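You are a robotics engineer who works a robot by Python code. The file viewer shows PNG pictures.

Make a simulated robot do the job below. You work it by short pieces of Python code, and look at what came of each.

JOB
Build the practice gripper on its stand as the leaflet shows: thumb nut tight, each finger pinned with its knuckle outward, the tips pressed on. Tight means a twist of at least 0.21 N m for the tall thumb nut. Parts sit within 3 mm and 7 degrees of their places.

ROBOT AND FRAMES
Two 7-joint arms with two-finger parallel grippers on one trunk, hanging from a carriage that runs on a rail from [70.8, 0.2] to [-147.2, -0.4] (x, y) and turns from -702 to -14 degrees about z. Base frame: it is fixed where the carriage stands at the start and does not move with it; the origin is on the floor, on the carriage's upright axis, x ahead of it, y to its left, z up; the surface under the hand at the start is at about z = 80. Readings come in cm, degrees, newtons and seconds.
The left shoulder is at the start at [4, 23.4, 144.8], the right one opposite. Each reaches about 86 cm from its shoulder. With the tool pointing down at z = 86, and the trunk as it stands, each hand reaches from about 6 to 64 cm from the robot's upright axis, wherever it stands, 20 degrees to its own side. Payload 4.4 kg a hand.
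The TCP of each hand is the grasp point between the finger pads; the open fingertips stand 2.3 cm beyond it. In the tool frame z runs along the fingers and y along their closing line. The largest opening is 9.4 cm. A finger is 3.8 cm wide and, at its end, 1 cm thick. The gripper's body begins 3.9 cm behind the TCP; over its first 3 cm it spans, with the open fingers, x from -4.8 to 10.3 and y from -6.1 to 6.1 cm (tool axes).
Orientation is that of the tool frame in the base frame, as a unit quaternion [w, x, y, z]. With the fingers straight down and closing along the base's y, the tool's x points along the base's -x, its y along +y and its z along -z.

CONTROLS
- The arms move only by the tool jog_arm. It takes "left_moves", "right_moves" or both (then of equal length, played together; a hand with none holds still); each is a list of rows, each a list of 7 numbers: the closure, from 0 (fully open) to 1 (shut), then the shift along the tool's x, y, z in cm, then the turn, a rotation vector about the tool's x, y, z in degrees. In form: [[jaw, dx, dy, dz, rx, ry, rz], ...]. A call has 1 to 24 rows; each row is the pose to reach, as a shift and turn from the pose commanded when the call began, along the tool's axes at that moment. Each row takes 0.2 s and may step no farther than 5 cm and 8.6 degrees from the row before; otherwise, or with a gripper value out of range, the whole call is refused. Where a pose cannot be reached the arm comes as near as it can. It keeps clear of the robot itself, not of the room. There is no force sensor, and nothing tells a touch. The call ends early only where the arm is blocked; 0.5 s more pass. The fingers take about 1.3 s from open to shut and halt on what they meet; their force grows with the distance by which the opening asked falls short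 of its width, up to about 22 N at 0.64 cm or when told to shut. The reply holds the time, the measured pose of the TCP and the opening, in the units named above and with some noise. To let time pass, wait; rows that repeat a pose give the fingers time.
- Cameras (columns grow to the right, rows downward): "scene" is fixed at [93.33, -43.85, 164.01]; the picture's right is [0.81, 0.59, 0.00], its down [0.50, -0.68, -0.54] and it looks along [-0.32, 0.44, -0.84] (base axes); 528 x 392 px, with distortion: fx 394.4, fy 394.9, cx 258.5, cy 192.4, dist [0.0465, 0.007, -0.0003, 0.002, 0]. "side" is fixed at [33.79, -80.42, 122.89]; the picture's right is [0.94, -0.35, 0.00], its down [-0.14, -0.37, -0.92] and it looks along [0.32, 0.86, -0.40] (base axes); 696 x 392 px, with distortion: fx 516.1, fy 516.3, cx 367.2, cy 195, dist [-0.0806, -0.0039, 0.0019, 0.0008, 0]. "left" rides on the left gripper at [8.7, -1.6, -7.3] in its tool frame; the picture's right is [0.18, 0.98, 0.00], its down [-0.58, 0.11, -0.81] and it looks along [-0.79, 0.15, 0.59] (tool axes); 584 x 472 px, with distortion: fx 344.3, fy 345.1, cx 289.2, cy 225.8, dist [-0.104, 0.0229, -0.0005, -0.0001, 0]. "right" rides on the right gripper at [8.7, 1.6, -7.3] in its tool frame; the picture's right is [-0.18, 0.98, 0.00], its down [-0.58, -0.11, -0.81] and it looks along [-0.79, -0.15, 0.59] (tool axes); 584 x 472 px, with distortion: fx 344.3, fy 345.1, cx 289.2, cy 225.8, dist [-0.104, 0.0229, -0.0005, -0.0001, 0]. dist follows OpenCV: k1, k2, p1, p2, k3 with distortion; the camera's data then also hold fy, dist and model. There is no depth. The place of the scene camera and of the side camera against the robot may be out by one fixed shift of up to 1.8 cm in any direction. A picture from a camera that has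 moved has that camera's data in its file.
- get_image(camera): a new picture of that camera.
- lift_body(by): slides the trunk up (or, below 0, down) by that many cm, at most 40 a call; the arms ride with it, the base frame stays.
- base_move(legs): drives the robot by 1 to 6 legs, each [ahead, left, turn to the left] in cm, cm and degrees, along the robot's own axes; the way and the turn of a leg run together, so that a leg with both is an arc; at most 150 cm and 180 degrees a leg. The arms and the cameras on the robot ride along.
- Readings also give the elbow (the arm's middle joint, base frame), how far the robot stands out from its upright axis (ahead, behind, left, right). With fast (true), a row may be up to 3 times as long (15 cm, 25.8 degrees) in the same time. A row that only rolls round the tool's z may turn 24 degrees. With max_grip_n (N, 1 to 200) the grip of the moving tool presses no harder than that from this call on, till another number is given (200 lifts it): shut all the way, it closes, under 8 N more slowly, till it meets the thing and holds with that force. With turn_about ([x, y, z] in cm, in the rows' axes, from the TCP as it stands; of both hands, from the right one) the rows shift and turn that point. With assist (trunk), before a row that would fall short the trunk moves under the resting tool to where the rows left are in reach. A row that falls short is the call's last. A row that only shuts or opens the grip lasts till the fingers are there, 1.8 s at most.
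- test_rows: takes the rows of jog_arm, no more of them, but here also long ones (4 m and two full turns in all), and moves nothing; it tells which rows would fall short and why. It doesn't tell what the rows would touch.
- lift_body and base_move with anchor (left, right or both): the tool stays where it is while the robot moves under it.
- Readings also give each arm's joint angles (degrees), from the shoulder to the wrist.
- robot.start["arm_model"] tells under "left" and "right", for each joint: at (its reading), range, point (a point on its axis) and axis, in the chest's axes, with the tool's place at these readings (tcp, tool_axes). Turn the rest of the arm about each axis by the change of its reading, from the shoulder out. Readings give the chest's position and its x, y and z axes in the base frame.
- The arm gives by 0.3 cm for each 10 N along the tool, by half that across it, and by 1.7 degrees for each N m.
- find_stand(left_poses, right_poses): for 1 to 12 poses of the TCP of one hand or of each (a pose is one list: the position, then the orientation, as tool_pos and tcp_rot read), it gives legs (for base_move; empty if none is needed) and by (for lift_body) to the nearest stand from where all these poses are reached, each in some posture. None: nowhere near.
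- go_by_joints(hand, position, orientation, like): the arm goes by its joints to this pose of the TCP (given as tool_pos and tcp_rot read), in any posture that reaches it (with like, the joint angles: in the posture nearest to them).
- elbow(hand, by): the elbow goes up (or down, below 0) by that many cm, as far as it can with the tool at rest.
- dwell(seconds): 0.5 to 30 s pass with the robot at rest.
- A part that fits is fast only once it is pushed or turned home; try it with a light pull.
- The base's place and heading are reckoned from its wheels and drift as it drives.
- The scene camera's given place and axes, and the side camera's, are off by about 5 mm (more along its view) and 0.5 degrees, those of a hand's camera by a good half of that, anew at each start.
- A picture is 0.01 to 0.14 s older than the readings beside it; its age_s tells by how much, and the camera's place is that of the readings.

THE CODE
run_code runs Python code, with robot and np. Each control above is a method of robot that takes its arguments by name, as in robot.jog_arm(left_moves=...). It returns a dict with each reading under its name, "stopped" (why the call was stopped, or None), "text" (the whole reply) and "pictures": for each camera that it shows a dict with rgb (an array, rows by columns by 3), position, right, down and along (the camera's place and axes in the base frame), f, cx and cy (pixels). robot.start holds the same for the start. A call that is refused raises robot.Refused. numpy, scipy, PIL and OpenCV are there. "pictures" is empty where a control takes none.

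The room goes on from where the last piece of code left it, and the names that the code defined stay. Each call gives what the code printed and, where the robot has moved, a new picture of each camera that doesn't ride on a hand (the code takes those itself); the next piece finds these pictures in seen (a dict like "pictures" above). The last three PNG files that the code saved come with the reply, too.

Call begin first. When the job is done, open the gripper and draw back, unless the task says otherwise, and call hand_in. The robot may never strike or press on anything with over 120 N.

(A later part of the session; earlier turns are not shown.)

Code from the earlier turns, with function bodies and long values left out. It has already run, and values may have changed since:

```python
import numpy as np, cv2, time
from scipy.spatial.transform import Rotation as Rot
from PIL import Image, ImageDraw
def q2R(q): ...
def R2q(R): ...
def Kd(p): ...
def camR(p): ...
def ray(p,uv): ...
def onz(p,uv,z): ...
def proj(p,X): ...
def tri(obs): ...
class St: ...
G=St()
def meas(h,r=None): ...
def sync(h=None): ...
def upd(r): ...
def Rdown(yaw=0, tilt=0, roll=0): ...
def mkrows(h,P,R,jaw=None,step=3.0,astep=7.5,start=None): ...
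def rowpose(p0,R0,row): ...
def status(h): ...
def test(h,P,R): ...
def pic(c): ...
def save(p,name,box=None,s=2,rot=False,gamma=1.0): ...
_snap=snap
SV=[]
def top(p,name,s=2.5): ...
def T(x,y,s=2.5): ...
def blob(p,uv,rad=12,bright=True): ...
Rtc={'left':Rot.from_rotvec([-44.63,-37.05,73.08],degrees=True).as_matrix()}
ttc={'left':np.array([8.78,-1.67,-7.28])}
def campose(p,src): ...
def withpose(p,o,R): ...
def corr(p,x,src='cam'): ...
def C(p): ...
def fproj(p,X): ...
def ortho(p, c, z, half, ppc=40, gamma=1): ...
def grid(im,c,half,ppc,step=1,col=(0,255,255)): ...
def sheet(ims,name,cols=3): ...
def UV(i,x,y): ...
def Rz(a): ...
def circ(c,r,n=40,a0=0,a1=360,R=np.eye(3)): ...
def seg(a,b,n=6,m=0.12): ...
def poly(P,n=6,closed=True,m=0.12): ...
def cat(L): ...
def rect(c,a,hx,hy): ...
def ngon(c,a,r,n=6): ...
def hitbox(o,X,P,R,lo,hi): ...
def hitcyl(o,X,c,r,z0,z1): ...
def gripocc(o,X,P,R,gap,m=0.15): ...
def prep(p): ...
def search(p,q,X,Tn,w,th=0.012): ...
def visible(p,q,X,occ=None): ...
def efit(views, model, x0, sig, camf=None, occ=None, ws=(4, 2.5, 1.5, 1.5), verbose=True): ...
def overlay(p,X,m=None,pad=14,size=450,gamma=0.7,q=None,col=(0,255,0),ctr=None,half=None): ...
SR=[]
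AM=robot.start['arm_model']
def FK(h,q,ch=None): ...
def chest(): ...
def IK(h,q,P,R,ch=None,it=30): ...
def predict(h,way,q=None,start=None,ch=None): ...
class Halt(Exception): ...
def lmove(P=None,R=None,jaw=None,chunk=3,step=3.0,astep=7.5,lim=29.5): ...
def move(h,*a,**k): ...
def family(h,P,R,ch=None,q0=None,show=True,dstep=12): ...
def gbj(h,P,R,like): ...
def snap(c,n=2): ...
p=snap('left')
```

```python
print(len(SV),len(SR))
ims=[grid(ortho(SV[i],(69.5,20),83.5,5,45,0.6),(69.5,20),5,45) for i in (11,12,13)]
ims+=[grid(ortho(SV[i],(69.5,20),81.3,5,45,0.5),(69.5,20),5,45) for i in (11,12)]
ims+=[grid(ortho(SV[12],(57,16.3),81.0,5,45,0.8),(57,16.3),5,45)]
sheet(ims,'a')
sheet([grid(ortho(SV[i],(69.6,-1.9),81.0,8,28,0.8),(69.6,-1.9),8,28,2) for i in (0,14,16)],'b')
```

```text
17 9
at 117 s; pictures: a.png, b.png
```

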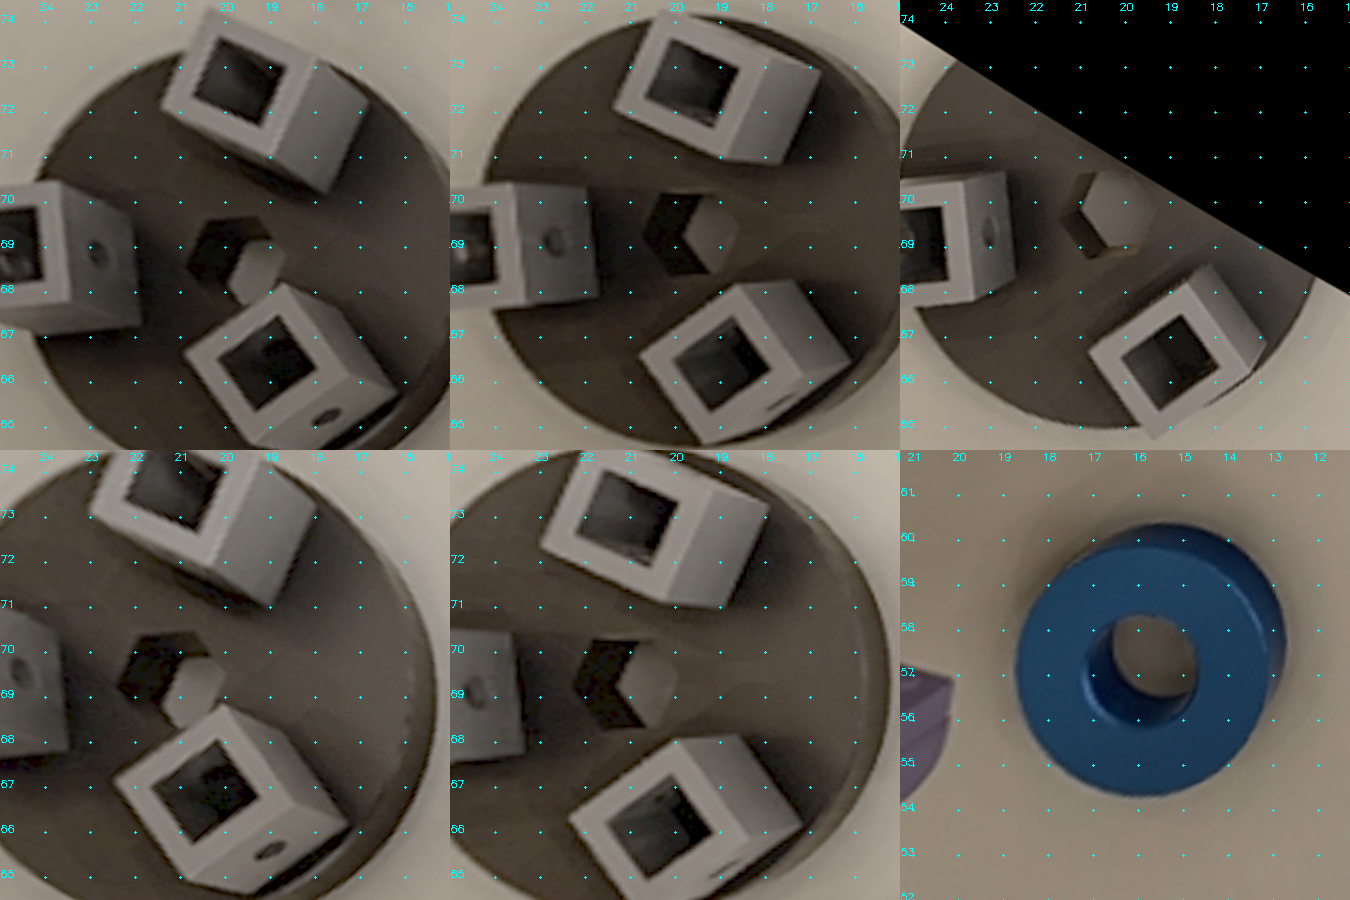

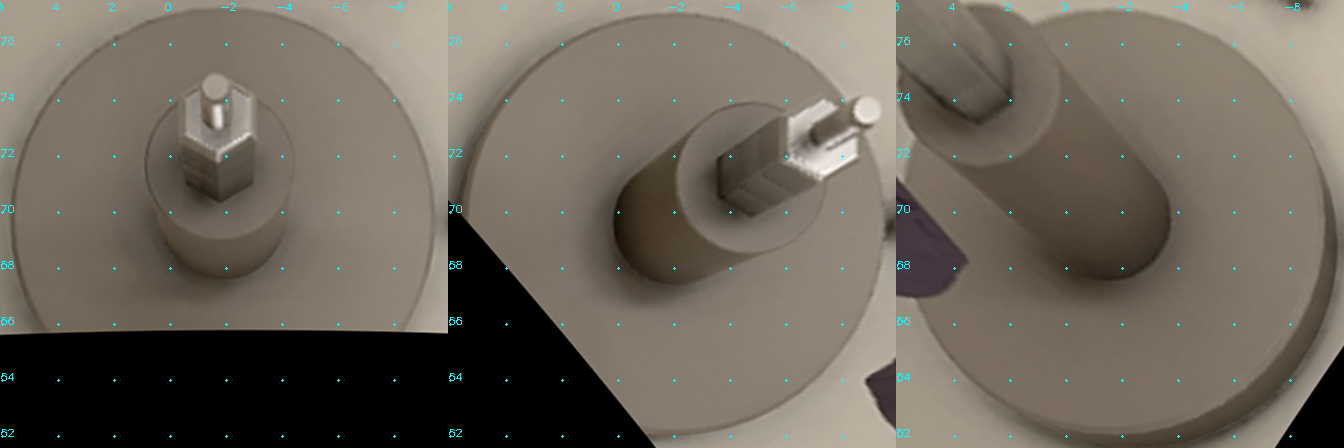

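```python
PAR={}
def addp(k,v,s): PAR[k]=(np.atleast_1d(np.array(v,float)),np.atleast_1d(np.array(s,float))*np.ones(len(np.atleast_1d(v))))
addp('heL',np.zeros(6),[.2,.2,.2,.3,.3,.3]); addp('heR',np.zeros(6),[.3,.3,.3,.3,.3,.3])
addp('WL',[-.14,.07,-.15,0,0,0],[.1,.1,.1,.15,.15,.15]); addp('WR',[-.08,0,-.02,0,.1,0],[.1,.1,.1,.15,.15,.15])
addp('jig',[60.05,-22.9,0,81.85,5.1,8.0, 3.0,0.85,5.48,-3.5,0.36],[.3,.3,1,.3,.2,.2,.2,.1,.1,.2,.1])
addp('stand',[69.55,-1.85,7.4,80.9,2.0,85.8,90.1,0.33],[.3,.3,.3,.3,.1,.3,.3,.05])
addp('kn',[72.12,11.35,52.5,-7.55,69.38,-15.4,81.8,0.58],[.3]*7+[.1])
addp('ring',[57.1,16.0,81.15,2.72,1.15],[.3,.3,.3,.1,.1])
addp('palm',[69.37,21.17,-26,83.7,3.65,1.3,0.8],[.3,.3,2,.3,.2,.1,.1])
IDX={};k=0
for n,(v,s) in PAR.items(): IDX[n]=slice(k,k+len(v)); k+=len(v)
x0=np.concatenate([v for v,s in PAR.values()]); sg=np.concatenate([s for v,s in PAR.values()])
def jigmodel(j):
    c=np.array([j[0],j[1],j[3]]); R=Rz(j[2]); L=[poly(rect(c,j[2],j[4],j[5]),12,m=0.05)]
    for i in(1,0,-1):
        L.append(poly(rect(c+R@[j[6],i*j[8],0],j[2],j[7],j[7]),3,m=0.25)); L.append(circ(c+R@[j[9],i*j[8],0],j[10],8))
    return cat(L)
def farhalf(X,c,o,th=0.0):
    d=X[:,:2]-np.array(c[:2]); v=np.array(c[:2])-o[:2]; return (d@v)/np.linalg.norm(d,axis=1)/np.linalg.norm(v)>th
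def smodel(x,p,o):
    L=[];M=[]
    def add(l,m=None): L.append(l); M.append(np.ones(len(l[0]),bool) if m is None else m)
    add(jigmodel(x[IDX['jig']]))
    s=x[IDX['stand']]
    l=circ([s[0],s[1],s[3]],s[2],60); add(l,farhalf(l[0],s,o,0.1))
    l=circ([s[0],s[1],s[5]],s[4],24); add(l,farhalf(l[0],s,o,0.1))
    l=circ([s[0],s[1],s[6]],s[7],8); add(l,farhalf(l[0],s,o,0.1))
    k=x[IDX['kn']]
    for i in range(3): add(circ([k[2*i],k[2*i+1],k[6]],k[7],12))
    g=x[IDX['ring']]
    l=circ(g[:3],g[3],24); add(l,farhalf(l[0],g,o,0.1)); l=circ(g[:3],g[4],16); add(l,~farhalf(l[0],g,o,-0.3))
    a=x[IDX['palm']]
    for i in range(3):
        c=np.array([a[0],a[1],a[3]])+Rz(a[2]+120*i)@[a[4],0,0]
        add(poly(rect(c,a[2]+120*i,a[5],a[5]),3,m=.25)); add(poly(rect(c,a[2]+120*i,a[6],a[6]),3,m=.25))
    X,Tn=cat(L); return X,Tn,np.concatenate(M)
def socc(o,X,p): return hitcyl(o,X,(69.55,-1.85),1.9,81,85.6)|hitcyl(o,X,(69.55,-1.85),1.2,86,88.7)
PIV=np.array([65,-10,90.])
def scam(x,i,p):
    h=p['cam']; P,R=p['cmd']
    if p['ep'][1]==0:
        w=x[IDX['WL' if h=='left' else 'WR']]; Rw=Rot.from_rotvec(w[3:],degrees=True).as_matrix(); P=Rw@(P-PIV)+PIV+w[:3]; R=Rw@R
    e=x[IDX['heL' if h=='left' else 'heR']]
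    return withpose(p,P+R@(ttc[h]+e[:3]),R@Rtc[h]@Rot.from_rotvec(e[3:],degrees=True).as_matrix())
t0=time.time()
V=SV+SR
xg,sd=efit(V,smodel,x0,sg,scam,socc,ws=(6,3,1.5))
for n in IDX: print(n,xg[IDX[n]],sd[IDX[n]].round(2))
print(time.time()-t0)
```

```text
n [104, 90, 76, 119, 70, 75, 103, 93, 44, 30, 86, 87, 99, 65, 89, 94, 30, 78, 71, 120, 62, 115, 100, 71, 68, 63] mad 0.311
heL [-0.01   0.034 -0.133  0.052 -0.114  0.006] [0.02 0.02 0.02 0.05 0.03 0.03]
heR [-0.19   0.344 -0.011 -0.077 -0.045  0.168] [0.03 0.02 0.03 0.06 0.05 0.04]
WL [-0.136  0.093 -0.137  0.017 -0.073 -0.047] [0.01 0.01 0.01 0.04 0.06 0.03]
WR [-0.193 -0.027 -0.114  0.025  0.081  0.064] [0.02 0.02 0.02 0.07 0.09 0.05]
jig [ 60.035 -22.856   0.125  81.984   5.173   7.961   2.983   0.761   5.488  -3.5     0.302] [0.01 0.01 0.05 0.02 0.01 0.01 0.01 0.   0.01 0.01 0.01]
stand [69.508 -1.824  7.48  81.373  2.238 85.854 90.234  0.329] [0.01 0.01 0.02 0.03 0.02 0.03 0.05 0.03]
kn [ 72.151  11.253  52.549  -7.491  69.356 -15.412  81.999   0.653] [0.02 0.02 0.02 0.02 0.01 0.01 0.02 0.01]
ring [57.151 15.964 81.321  2.682  1.257] [0.03 0.03 0.05 0.03 0.03]
palm [ 69.374  21.028 -24.694  83.766   3.589   1.318   0.786] [0.01 0.02 0.13 0.03 0.01 0.01 0.01]
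341.4768991470337
at 117 s; pictures: none, as the robot has not moved
```

```python
for p in V:
    q=scam(xg,0,p); p['fix']=(q['position'],camR(q))
for h,n in(('left','heL'),('right','heR')):
    e=xg[IDX[n]]; ttc[h]=ttc[h]+e[:3]; Rtc[h]=Rtc[h]@Rot.from_rotvec(e[3:],degrees=True).as_matrix()
    print(h,ttc[h],Rot.from_matrix(Rtc[h]).as_rotvec(degrees=True))
def perturb(p,x):
    # small motion of the whole hand about its TCP, base axes
    q=C(p); P=p['cmd'][0] if 'cmd' in p else np.array([68,-5,85.]); Rw=Rot.from_rotvec(x[3:6],degrees=True).as_matrix()
    return withpose(p,Rw@(q['position']-P)+P+x[:3],Rw@camR(q))
for i,p in enumerate(V):
    fx=smodel(xg,p,C(p)['position'])
    x,sd=efit([p],lambda x,p,o:fx,np.zeros(6),[.15]*3+[.2]*3,lambda x,i,p:perturb(p,x),socc,ws=(3,1.5),verbose=False)
    print(i,p['ep'],x.round(2),'sd',sd[:3].round(2),'read',(p['tcp'][0]-p['cmd'][0]).round(2),'cam',(p['position']-C(p)['position']).round(2))
ims=[]
for i in (7,12,14,19,22,23):
    p=V[i]; q=C(p); X,Tn,m=smodel(xg,p,q['position']); m&=visible(p,q,X,socc); uv=fproj(q,X[m]); im=cv2.resize(p['rgb'][:260],None,fx=1.5,fy=1.5,interpolation=cv2.INTER_CUBIC)
    for u in uv: cv2.circle(im,(int(((u[0]+.5)*1.5-.5)*16),int(((u[1]+.5)*1.5-.5)*16)),14,(0,255,0),-1,cv2.LINE_AA,4)
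    ims.append(np.rot90(im,2))
sheet(ims,'a',2)
```

```text
left [ 8.777 -1.655 -7.511] [-44.746 -37.084  73.06 ]
right [ 8.49   1.894 -7.311] [-38.981 -46.734  92.377]
0 ('left', 0) [-0.04 -0.07  0.02  0.13 -0.04 -0.07] sd [0.04 0.03 0.03] read [-0.16  0.02 -0.13] cam [-0.06 -0.17 -0.15]
1 ('left', 0) [0.01 0.08 0.05 0.01 0.04 0.1 ] sd [0.05 0.04 0.07] read [-0.19  0.14 -0.17] cam [ 0.04 -0.13 -0.3 ]
2 ('left', 0) [-0.06 -0.04 -0.04  0.01  0.03  0.13] sd [0.05 0.04 0.08] read [-0.14  0.1  -0.18] cam [ 0.05 -0.04 -0.31]
3 ('left', 0) [-0.03  0.02 -0.01  0.02 -0.05  0.05] sd [0.04 0.04 0.07] read [-0.1 -0.  -0.2] cam [-0.01 -0.12 -0.23]
4 ('left', 0) [-0.08 -0.01 -0.04 -0.18 -0.03 -0.09] sd [0.04 0.04 0.04] read [-0.26  0.09 -0.2 ] cam [-0.13 -0.19 -0.29]
5 ('left', 0) [ 0.01  0.    0.1  -0.1  -0.03 -0.07] sd [0.06 0.04 0.04] read [-0.22  0.13 -0.2 ] cam [-0.07 -0.14 -0.27]
6 ('left', 0) [ 0.01 -0.03  0.1   0.04  0.11 -0.01] sd [0.04 0.04 0.05] read [-0.03  0.06 -0.06] cam [ 0.17 -0.13 -0.27]
7 ('left', 0) [ 0.02  0.01 -0.04 -0.1   0.03  0.12] sd [0.04 0.03 0.03] read [-0.13  0.15 -0.14] cam [ 0.   -0.08 -0.21]
8 ('left', 0) [-0.02 -0.02  0.07 -0.07  0.08 -0.  ] sd [0.06 0.05 0.04] read [-0.1   0.01 -0.07] cam [ 0.08 -0.16 -0.06]
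9 ('left', 0) [ 0.01  0.07 -0.03  0.03 -0.01  0.01] sd [0.06 0.08 0.07] read [-0.19  0.17 -0.26] cam [ 0.18 -0.07 -0.34]
10 ('left', 0) [ 0.01  0.01  0.    0.06 -0.07 -0.16] sd [0.06 0.06 0.07] read [-0.01  0.09 -0.08] cam [ 0.11 -0.21 -0.31]
11 ('left', 1) [ 0.03  0.01 -0.05 -0.03 -0.05 -0.01] sd [0.06 0.06 0.06] read [ 0.09 -0.04  0.02] cam [-0.05 -0.03 -0.35]
12 ('left', 1) [-0.02  0.05 -0.05  0.01  0.   -0.19] sd [0.05 0.05 0.04] read [ 0.1   0.12 -0.07] cam [ 0.12 -0.03 -0.48]
13 ('left', 1) [-0.01  0.01  0.01 -0.05  0.03  0.03] sd [0.04 0.05 0.05] read [-0.04 -0.05  0.24] cam [-0.07 -0.1  -0.28]
14 ('left', 1) [0.01 0.   0.06 0.08 0.1  0.14] sd [0.05 0.04 0.06] read [0.14 0.03 0.07] cam [-0.03 -0.28 -0.24]
15 ('left', 1) [-0.08  0.01  0.03  0.22 -0.01 -0.15] sd [0.06 0.04 0.04] read [-0.02  0.24  0.  ] cam [ 0.03 -0.15 -0.12]
16 ('left', 1) [ 0.03 -0.01  0.02 -0.   -0.01 -0.08] sd [0.09 0.08 0.07] read [-0.02  0.02 -0.08] cam [ 0.19 -0.15 -0.31]
17 ('right', 0) [ 0.02  0.07 -0.04  0.03  0.02  0.  ] sd [0.05 0.04 0.04] read [-0.05 -0.05 -0.01] cam [ 0.09 -0.15  0.13]
18 ('right', 0) [ 0.09 -0.02  0.05 -0.07  0.09  0.13] sd [0.05 0.03 0.05] read [-0.24 -0.01 -0.08] cam [ 0.49 -0.16  0.15]
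19 ('right', 0) [ 0.   -0.01 -0.01 -0.04  0.02  0.02] sd [0.05 0.04 0.04] read [-0.12  0.05  0.  ] cam [-0.18  0.04  0.18]
20 ('right', 1) [ 0.02 -0.02 -0.08 -0.02 -0.05 -0.07] sd [0.05 0.06 0.06] read [ 0.09  0.02 -0.08] cam [-0.07 -0.27 -0.08]
21 ('right', 1) [ 0.04 -0.01 -0.   -0.11  0.13 -0.28] sd [0.04 0.04 0.05] read [ 0.1  -0.01  0.03] cam [ 0.39 -0.33 -0.15]
22 ('right', 1) [ 0.03 -0.    0.04 -0.03  0.11 -0.02] sd [0.04 0.04 0.04] read [ 0.13 -0.03  0.07] cam [ 0.6  -0.03  0.19]
23 ('right', 1) [-0.03  0.03 -0.01  0.04 -0.05 -0.04] sd [0.04 0.04 0.04] read [ 0.08  0.03 -0.18] cam [ 0.08 -0.32 -0.07]
24 ('right', 1) [ 0.01 -0.05 -0.02  0.05  0.05 -0.08] sd [0.05 0.05 0.05] read [ 0.06 -0.03  0.14] cam [-0.17 -0.22 -0.04]
25 ('right', 1) [ 0.04 -0.05 -0.06 -0.01 -0.01 -0.02] sd [0.05 0.05 0.05] read [ 0.06 -0.09 -0.06] cam [-0.17  0.05 -0.02]
at 117 s; pictures: a.png
```

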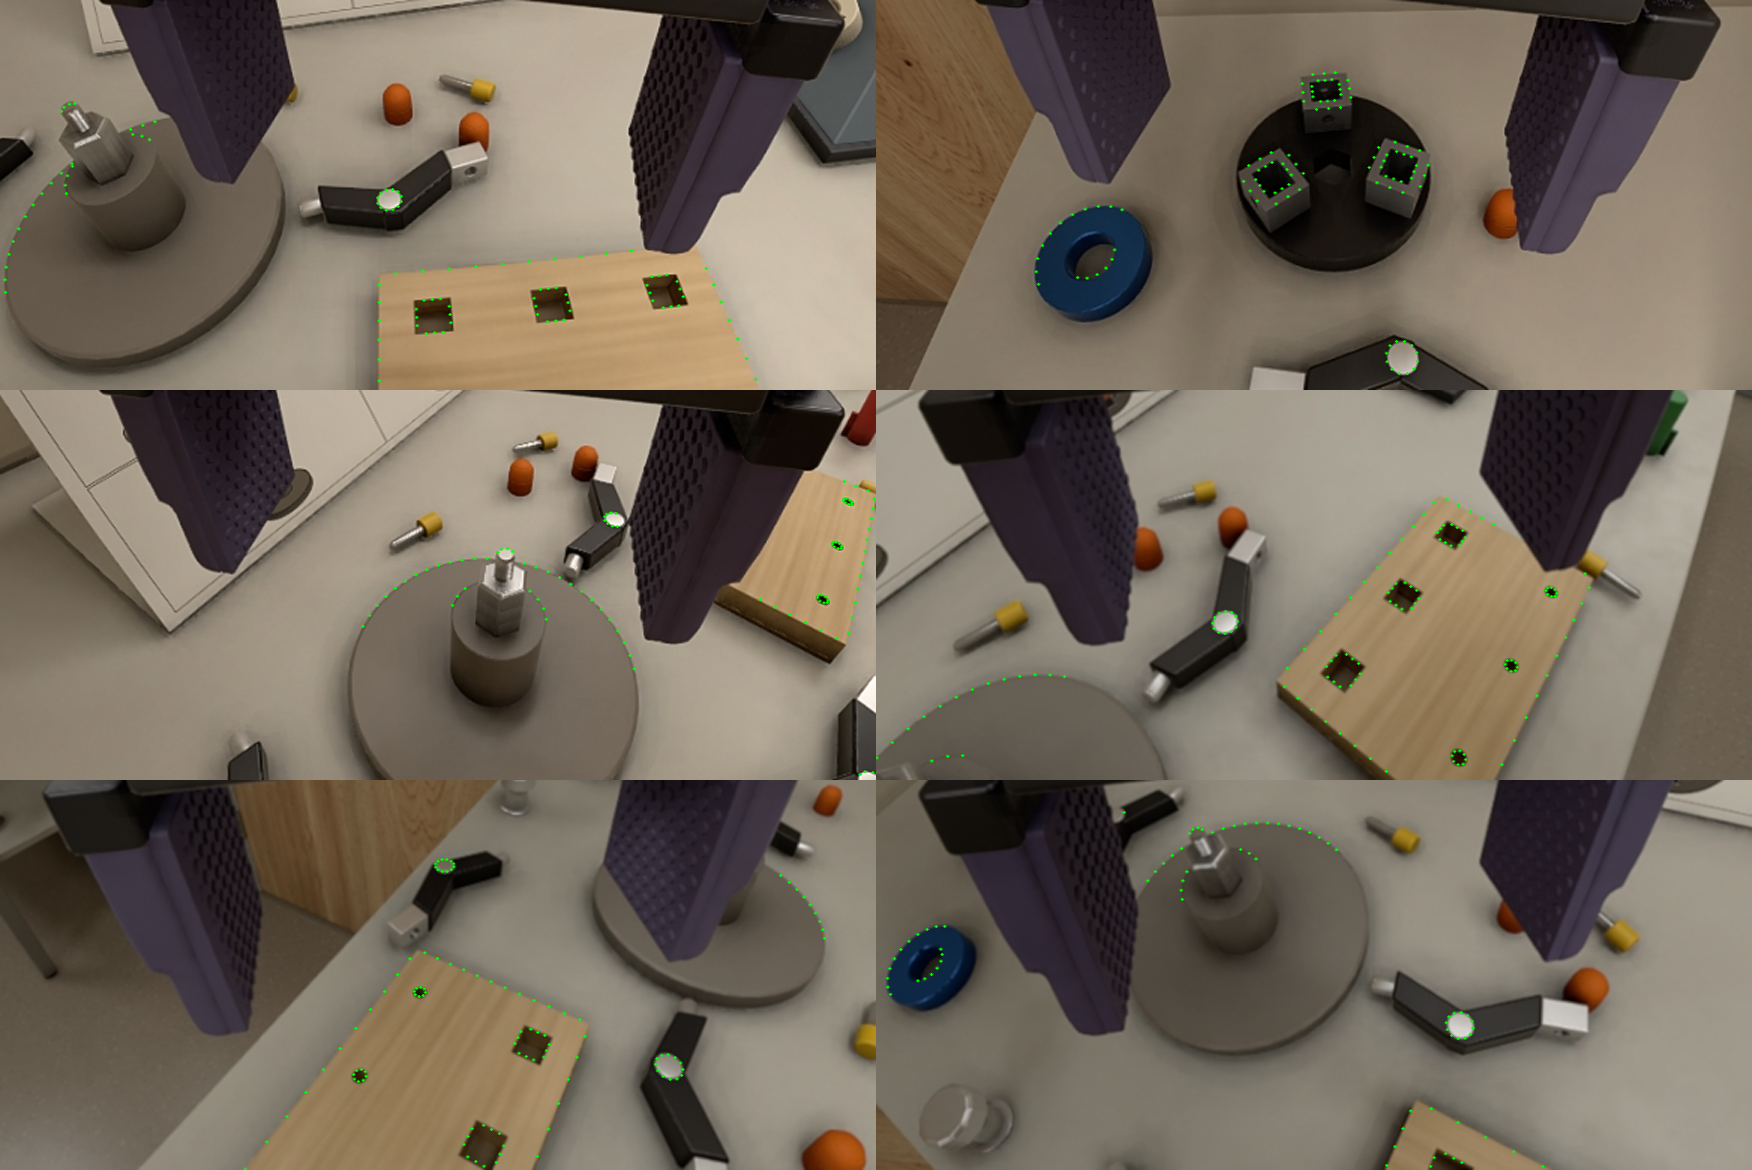

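```python
JIG=xg[IDX['jig']].copy(); STAND=xg[IDX['stand']].copy(); RING=xg[IDX['ring']].copy(); PALM=xg[IDX['palm']].copy()
def padpts(p):
    P,R=p['cmd']; g=p['gap']/2; L=[]
    for s in(1,-1):
        L.append(poly([P+R@np.array(v) for v in[(-1.9,s*g,-2),(-1.9,s*g,2.3),(1.9,s*g,2.3),(1.9,s*g,-2)]],8,False,0))
    return cat(L)[0]
def show(p,X=None,name='a',s=2.5,box=(0,0,584,280),gamma=0.75,ret=False):
    im=(255*(p['rgb']/255.)**gamma).astype(np.uint8)[box[1]:box[3],box[0]:box[2]]; im=cv2.resize(im,None,fx=s,fy=s,interpolation=cv2.INTER_CUBIC)
    if X is not None:
        for u in fproj(C(p),X)-box[:2]:
            if abs(u).max()<3000: cv2.circle(im,(int(((u[0]+.5)*s-.5)*16),int(((u[1]+.5)*s-.5)*16)),18,(0,255,0),-1,cv2.LINE_AA,4)
    im=np.ascontiguousarray(np.rot90(im,2))
    if ret: return im
    Image.fromarray(im).save(name+'.png')
def J(gap): return float(np.clip(1-gap/9.42,0,1))
lmove([60,-4,98],Rdown(60,0))
gbj('left',[RING[0],RING[1],91],Rdown(75),[-33,-12,10,120,-4,-80,80])
move('left',jaw=J(7.2))
p=snap('left'); show(p,np.r_[padpts(p),circ(RING[:3],RING[3],24)[0]])
show(SR[-1],padpts(SR[-1]),'b')
```

```text
left pos [59.95 -3.93 98.13] err [-0.05  0.07  0.13] aerr [-0.02  0.26  0.16] gap 9.42 q [-18.1, -9.8, -25.3, 117.8, -16.7, -104.6, 98.1] elb [34.96, 16.73, 109.11] t 118.1
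gbj ik err 0.0 q [-36. -14.   9. 122.  -6. -84.  81.] max elbow y 19.4 min z 91.0
Traceback (most recent call last):
  File "code27", line 18, in <module>
    gbj('left',[RING[0],RING[1],91],Rdown(75),[-33,-12,10,120,-4,-80,80])
    ~~~^^^^^^^^^^^^^^^^^^^^^^^^^^^^^^^^^^^^^^^^^^^^^^^^^^^^^^^^^^^^^^^^^^
  File "code22", line 10, in gbj
    r=upd(robot.go_by_joints(hand=h,position=[float(v) for v in P],orientation=R2q(R),like=[float(v) for v in q]))
          ~~~~~~~~~~~~~~~~~~^^^^^^^^^^^^^^^^^^^^^^^^^^^^^^^^^^^^^^^^^^^^^^^^^^^^^^^^^^^^^^^^^^^^^^^^^^^^^^^^^^^^^
Refused: it found no way there; nothing moved
at 118 s; pictures: scene, side
```

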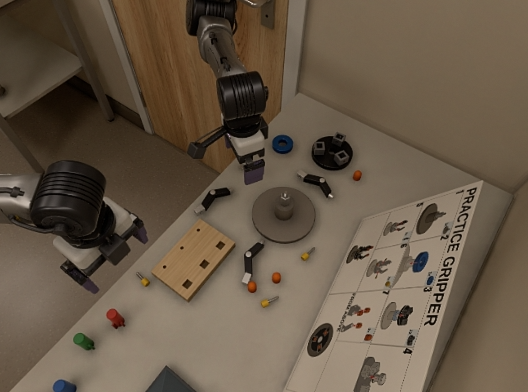

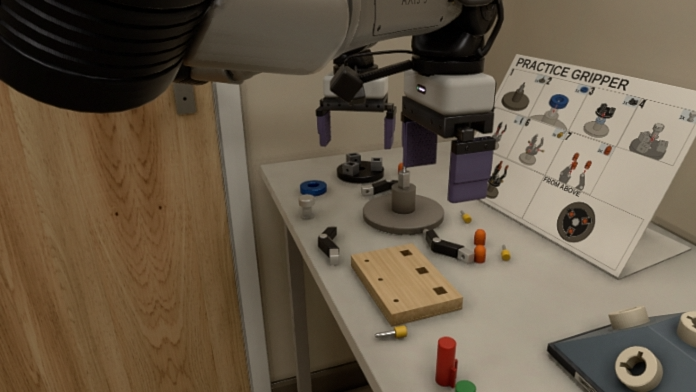

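```python
try:
    gbj('left',[RING[0],RING[1],91],Rdown(90),[-36,-6,2,122,-3,-85,105])
except robot.Refused as e:
    print(e); lmove([59,6,94],Rdown(90)); lmove([RING[0],RING[1],91],Rdown(90))
move('left',jaw=J(7.2))
p=snap('left'); show(p,np.r_[padpts(p),circ(RING[:3],RING[3],24)[0]])
show(SR[-1],padpts(SR[-1]),'b',s=2)
```

```text
gbj ik err 0.0 q [-37.  -6.   3. 122.  -3. -85. 105.] max elbow y 24.4 min z 91.0
left pos [57.12 16.   90.98] err [-0.031  0.036 -0.02 ] aerr [-0.08 -0.08  0.16] gap 9.42 q [-36.8, -7.2, 4.2, 122.3, -3.1, -84.9, 103.0] elb [26.17, 23.11, 113.03] t 119.6
left pos [57.12 16.02 90.97] err [-0.031  0.056 -0.03 ] aerr [-0.08 -0.08  0.16] gap 7.18 q [-36.7, -7.2, 4.2, 122.2, -3.2, -84.9, 103.0] elb [26.17, 23.11, 113.03] t 120.6
at 121 s; pictures: scene, side, a.png, b.png
```

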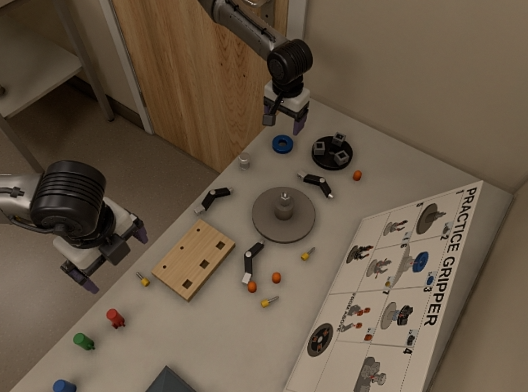

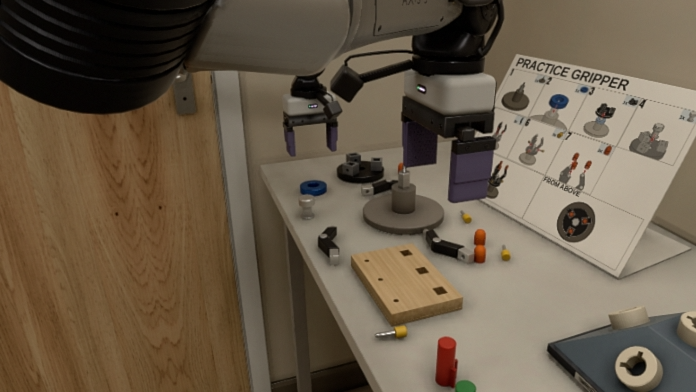

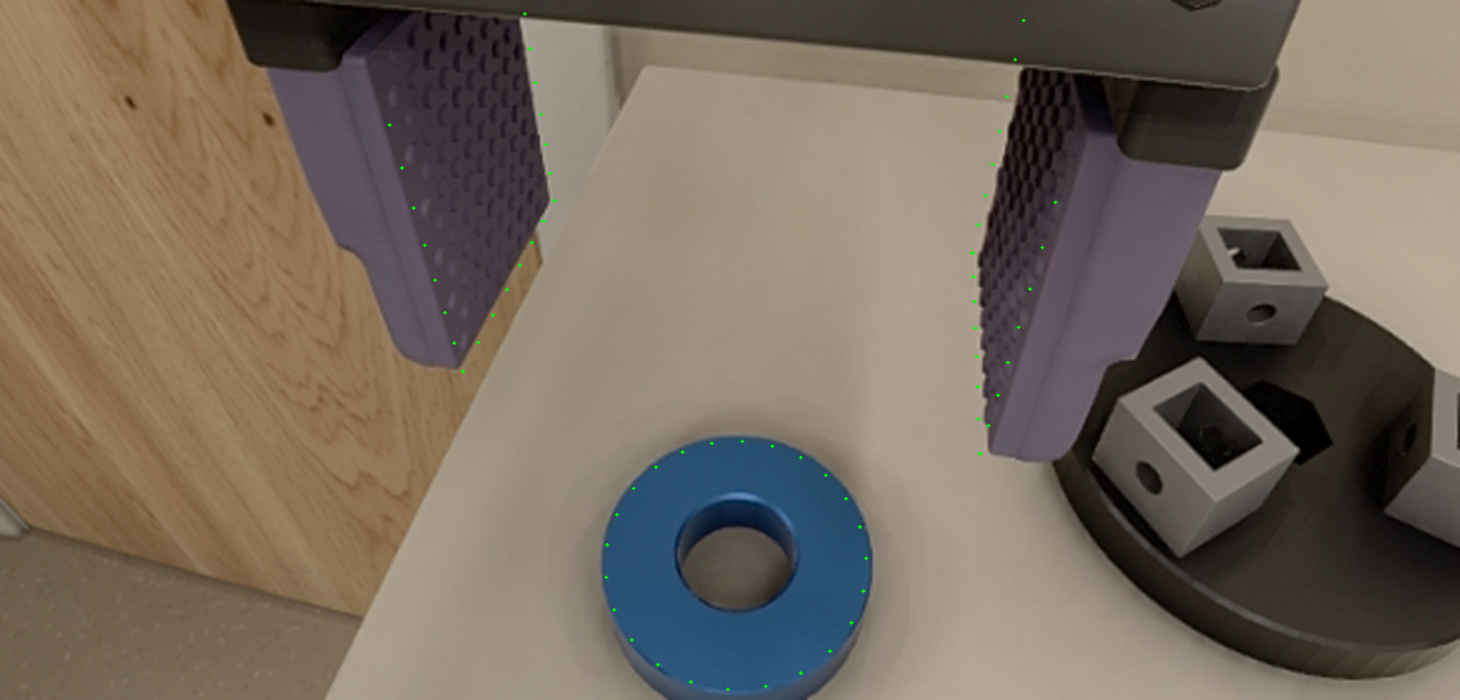

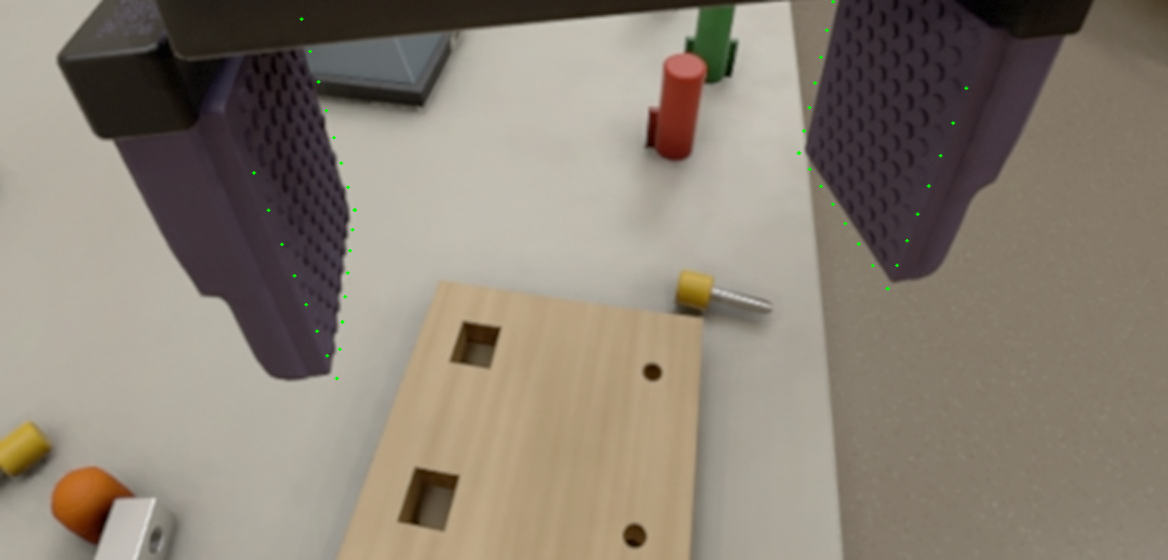

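```python
def grip(h,jaw=1.0,force=None):
    kw={} if force is None else {'max_grip_n':force}
    r=upd(robot.jog_arm(**{h+'_moves':[[float(jaw),0,0,0,0,0,0]]},**kw)); G.jaw[h]=float(jaw)
    r=upd(robot.jog_arm(**{h+'_moves':[[float(jaw),0,0,0,0,0,0]]*2}))
    print('grip',h,'gap',r[h+'_finger_gap'])
lmove([RING[0],RING[1]+0.02,82.6],step=2)
p0=snap('left')
grip('left',1,14)
p1=snap('left')
lmove([RING[0],RING[1],88],step=2)
p2=snap('left')
sheet([show(p,None,s=1.5,ret=True) for p in(p0,p1,p2)],'a',2)
```

```text
left pos [57.15 15.95 82.52] err [-0.001 -0.034 -0.08 ] aerr [-0.16  0.    0.08] gap 7.18 q [-32.8, -7.1, 5.7, 105.2, -2.9, -71.9, 102.6] elb [27.88, 23.02, 111.87] t 122.4
grip left gap 5.36
left pos [57.14 15.83 87.97] err [-0.011 -0.134 -0.03 ] aerr [-0.   -0.16  0.  ] gap 5.36 q [-35.5, -7.6, 5.0, 116.5, -3.2, -80.3, 102.4] elb [26.22, 22.9, 112.85] t 125.4
at 125 s; pictures: scene, side, a.png
```

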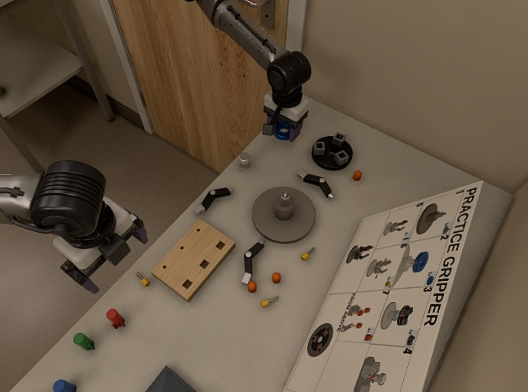

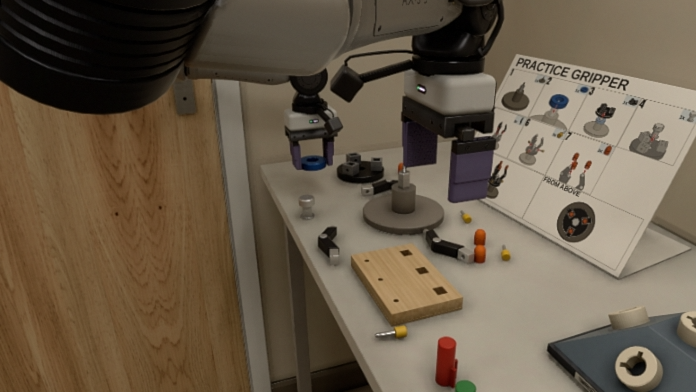

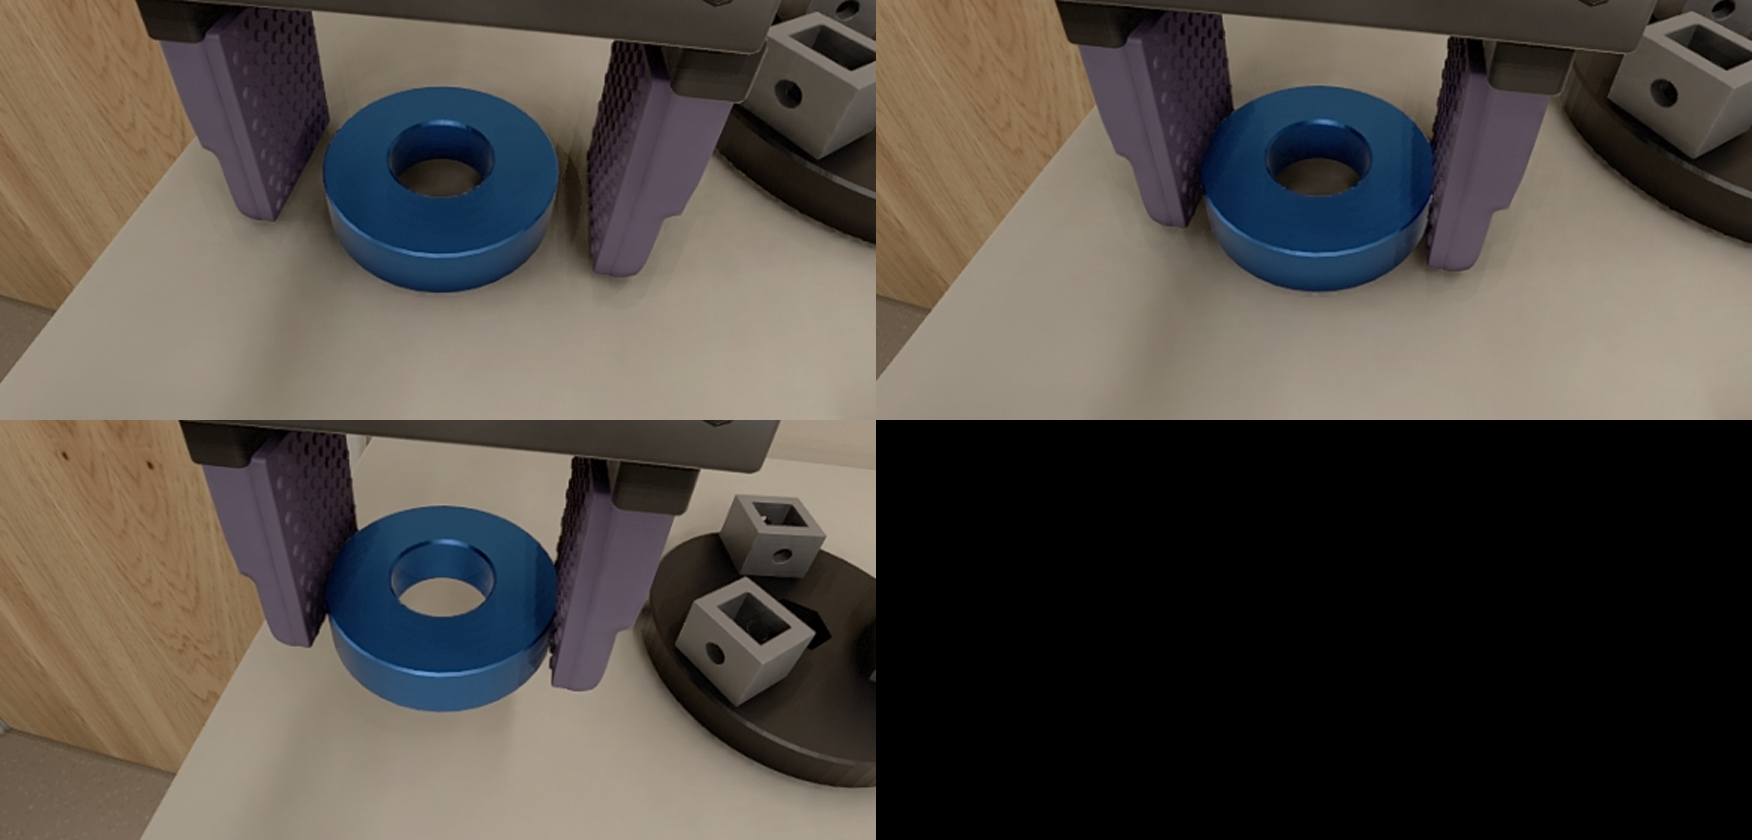

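```python
def ringm(x,p,o):
    P,R=p['cmd']; c=P+R@x[:3]
    a=circ(c,x[3],40); b=circ(c,x[4],24); d=circ(c+[0,0,-1.4],x[3],40)
    X,Tn=cat([a,b,d]); return X,Tn,np.r_[farhalf(a[0],c,o,0.3),~farhalf(b[0],c,o,-0.3),~farhalf(d[0],c,o,-0.4)]
x,sd=efit([p2],ringm,[0,0,1.2,2.7,1.15],[.2,.2,.05,.05,.1],ws=(6,3,2)); print(x,sd)
ringT=x[:3].copy()
SC=np.array([STAND[0],STAND[1]])
lmove([58,14,94.5])
R=Rdown(90); off=R@ringT
lmove([SC[0]-off[0],SC[1]-off[1],94.5],R)
move('right',[60,-19,95],Rdown(68,18))
move('left',[SC[0]-off[0],SC[1]-off[1],93.3],step=1)
pl=snap('left'); pr=snap('right',3)
def standpts():
    return cat([circ([*SC,STAND[3]],STAND[2],40),circ([*SC,STAND[5]],STAND[4],16),circ([*SC,STAND[6]],.33,6),poly(ngon([*SC,88.7],0,1.04),2)])[0]
sheet([show(p,standpts(),s=1.5,ret=True) for p in(pl,pr)],'a',2)
```

```text
n [38] mad 0.17
[ 0.04  -0.02   1.186  2.753  1.278] [0.044 0.013 0.046 0.017 0.015]
left pos [57.96 13.85 94.6 ] err [-0.04 -0.15  0.1 ] aerr [-0.08 -0.08  0.24] gap 5.36 q [-35.1, -9.4, 2.2, 127.6, -6.3, -91.9, 103.0] elb [26.25, 21.69, 112.84] t 126.5
left pos [69.63 -1.6  94.58] err [0.142 0.184 0.08 ] aerr [0.   0.16 0.24] gap 5.36 q [-8.3, -11.4, -11.1, 106.1, -12.8, -99.7, 117.8] elb [41.16, 14.13, 108.37] t 129.2
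right pos [ 60.01 -18.92  94.89] err [ 0.01  0.08 -0.11] aerr [-0.19 -0.03  0.04] gap 9.41 q [25.9, 36.8, -74.6, 111.5, 40.4, -66.6, -19.2] elb [36.69, -47.03, 116.5] t 131.7
left pos [69.68 -1.75 93.33] err [0.192 0.034 0.03 ] aerr [-0.16  0.    0.24] gap 5.36 q [-8.4, -11.3, -10.7, 104.2, -12.6, -97.6, 117.8] elb [41.02, 13.96, 108.48] t 132.5
at 132 s; pictures: scene, side, a.png
```

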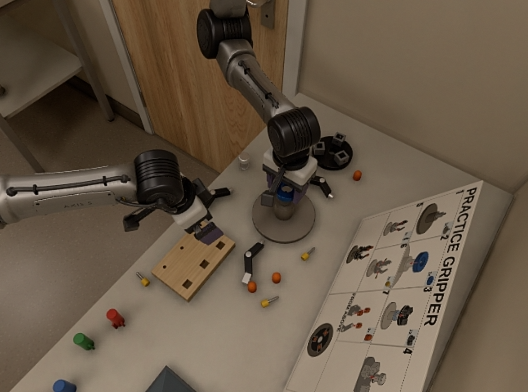

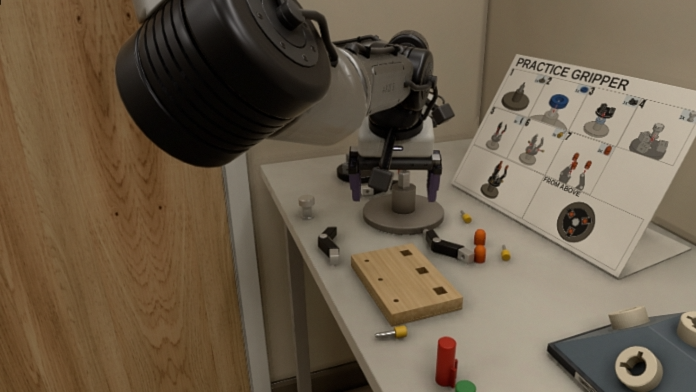

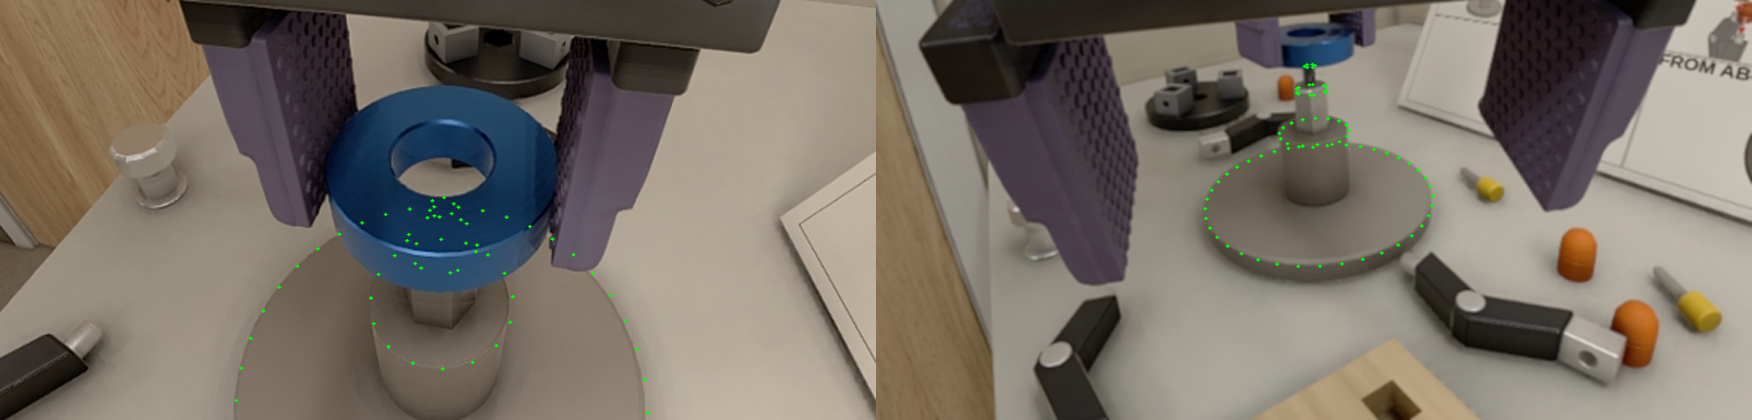

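```python
def cylsil(a,b,r,o,n=6,m=0.1):
    a=np.array(a,float);b=np.array(b,float); d=(b-a)/np.linalg.norm(b-a); v=o-a; v=v-d*(v@d); D=np.linalg.norm(v); v/=D; w=np.cross(d,v)
    c=r/D; s=np.sqrt(1-c*c)
    return cat([seg(a+r*(c*v+k*s*w),b+r*(c*v+k*s*w),n,m) for k in(1,-1)])
def standm(s,o):
    L=[];M=[]
    def add(l,m=None): L.append(l); M.append(np.ones(len(l[0]),bool) if m is None else m)
    l=circ([s[0],s[1],s[3]],s[2],90); add(l,farhalf(l[0],s,o,-0.1))
    add(cylsil([s[0],s[1],81.6],[s[0],s[1],85.6],s[4],o,8))
    l=circ([s[0],s[1],s[3]],s[4],24); add(l,~farhalf(l[0],s,o,-0.3))
    X,Tn=cat(L); return X,Tn,np.concatenate(M)
def ringocc(o,X,p):
    P=G.cmd['left'][0]; return hitcyl(o,X,P[:2],2.9,P[2]-2.7,P[2]-1.1)|hitcyl(o,X,SC,2.0,81.5,85.8)
x,sd=efit([pl],lambda x,p,o:standm(STAND,o),np.zeros(6),[.1]*3+[.1]*3,lambda x,i,p:perturb(p,x),ringocc,ws=(4,2,1.5)); print(x,sd)
q=perturb(pl,x); X,Tn,m=standm(STAND,q['position']); m&=visible(pl,q,X,ringocc)
Image.fromarray(overlay(pl,X,m,size=800,q=q)).save('a.png')
```

```text
n [43] mad 0.186
[ 0.107 -0.094  0.091 -0.004  0.009  0.   ] [0.02  0.03  0.03  0.097 0.084 0.1  ]
at 132 s; pictures: a.png
```

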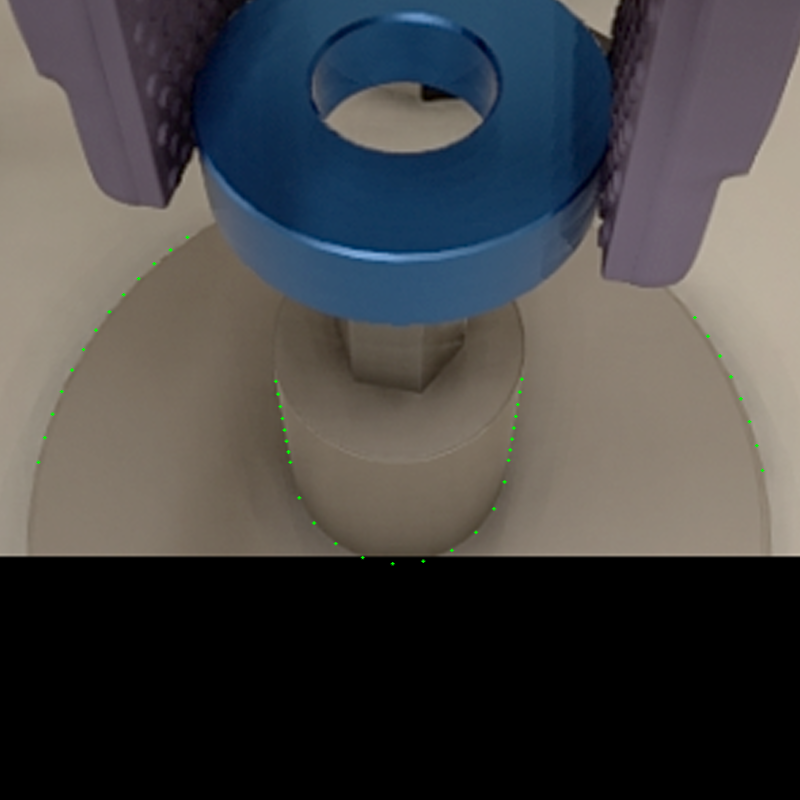

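```python
P=G.cmd['left'][0]+[-0.1,0.04,0]
move('left',[P[0],P[1],91.6],step=0.8)
pa=snap('left')
move('left',[P[0],P[1],90.6],step=0.4)
pb=snap('left'); pr=snap('right')
sheet([show(p,None,s=1.5,ret=True) for p in(pa,pb,pr)],'a',2)
```

```text
left pos [69.47 -1.77 91.65] err [ 0.082 -0.026  0.05 ] aerr [-0.16  0.    0.24] gap 5.36 q [-8.5, -10.5, -11.0, 101.5, -11.8, -94.8, 118.9] elb [41.02, 14.81, 108.31] t 133.4
left pos [69.47 -1.86 90.64] err [ 0.082 -0.116  0.04 ] aerr [-0.16 -0.16  0.16] gap 5.36 q [-8.6, -10.4, -10.7, 100.0, -11.7, -93.0, 119.0] elb [41.02, 14.81, 108.31] t 134.3
at 134 s; pictures: scene, side, a.png
```

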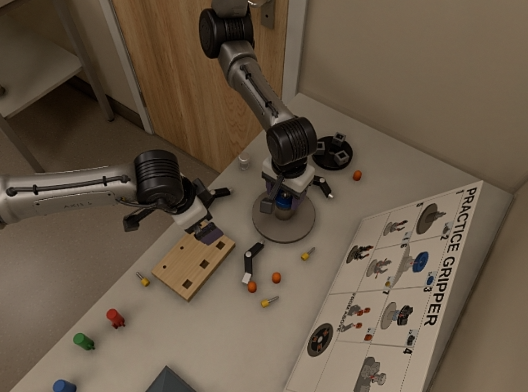

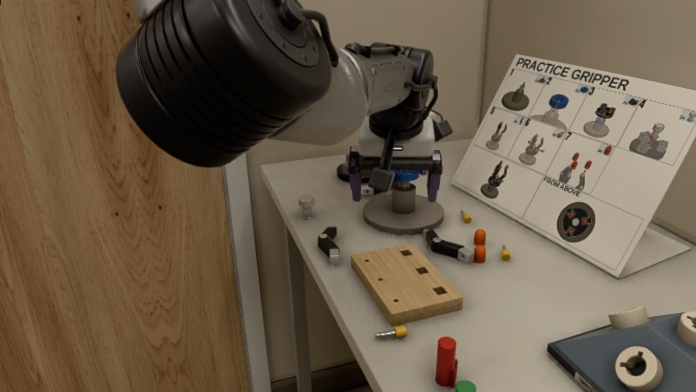

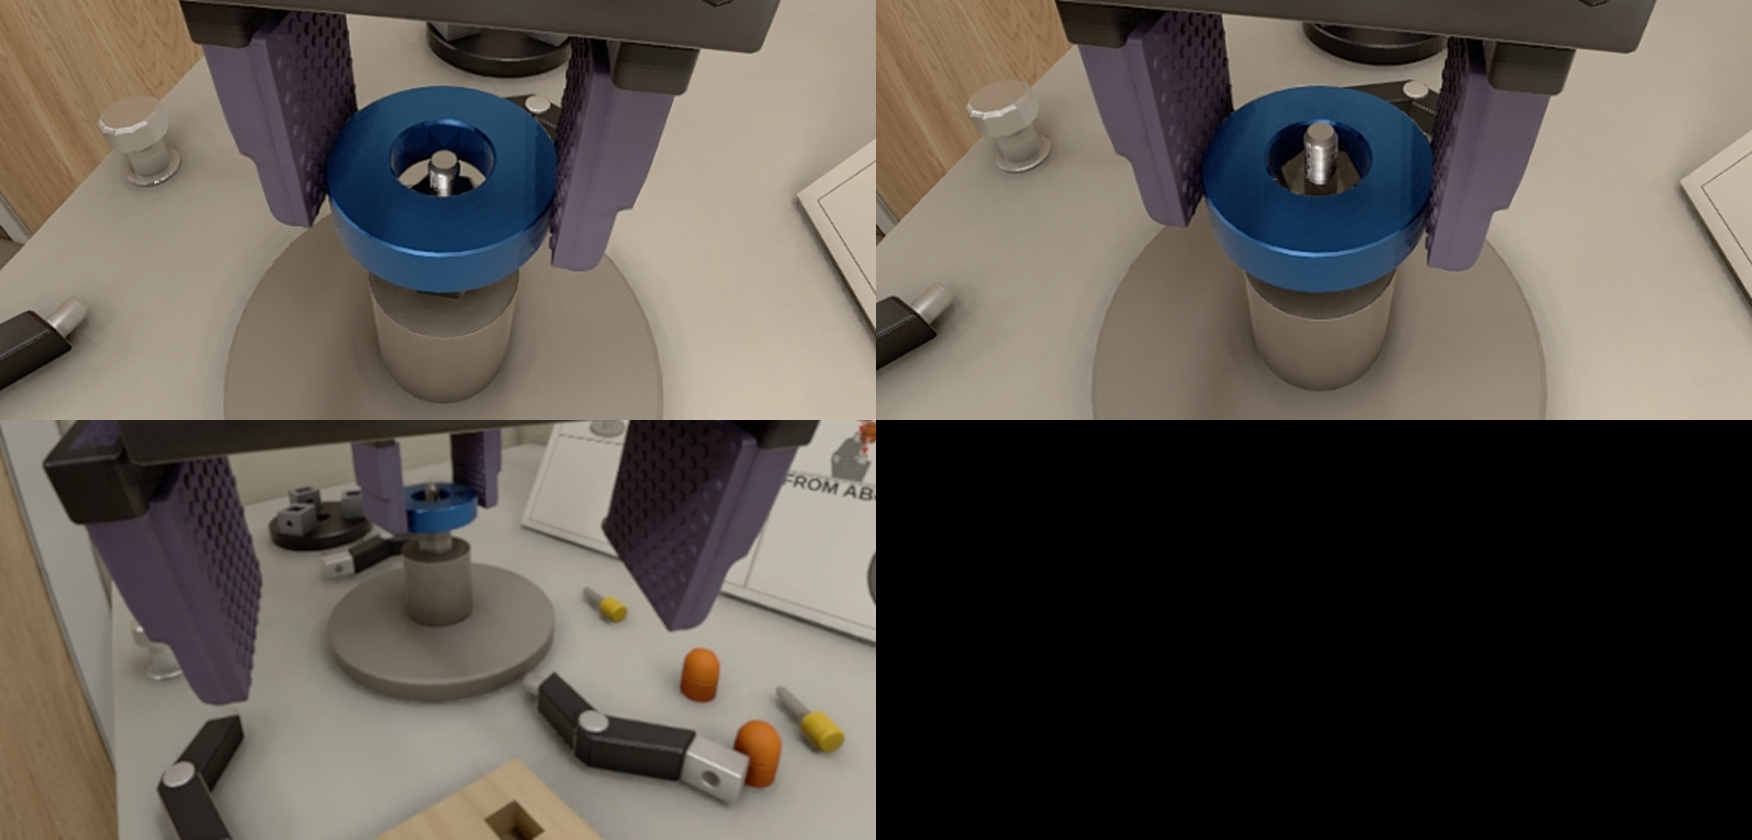

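```python
move('left',[P[0],P[1],88.4],step=0.6)
pa=snap('left')
grip('left',J(7.5))
pb=snap('left')
move('left',[P[0],P[1],93.5],step=2)
pc=snap('left'); pr=snap('right')
sheet([show(p,None,s=1.5,ret=True) for p in(pa,pb,pc,pr)],'a',2)
HV=[pb,pc]
```

```text
left pos [69.45 -1.67 88.57] err [0.062 0.074 0.17 ] aerr [-0.08 -0.08  0.16] gap 5.37 q [-8.2, -10.3, -10.2, 95.9, -11.5, -89.4, 119.2] elb [41.24, 14.83, 108.03] t 135.3
grip left gap 7.5
left pos [69.45 -1.78 93.53] err [ 0.062 -0.036  0.03 ] aerr [-0.08 -0.08  0.16] gap 7.5 q [-8.7, -10.8, -11.4, 104.9, -12.3, -98.0, 118.5] elb [40.99, 14.33, 108.42] t 137.8
at 138 s; pictures: scene, side, a.png
```

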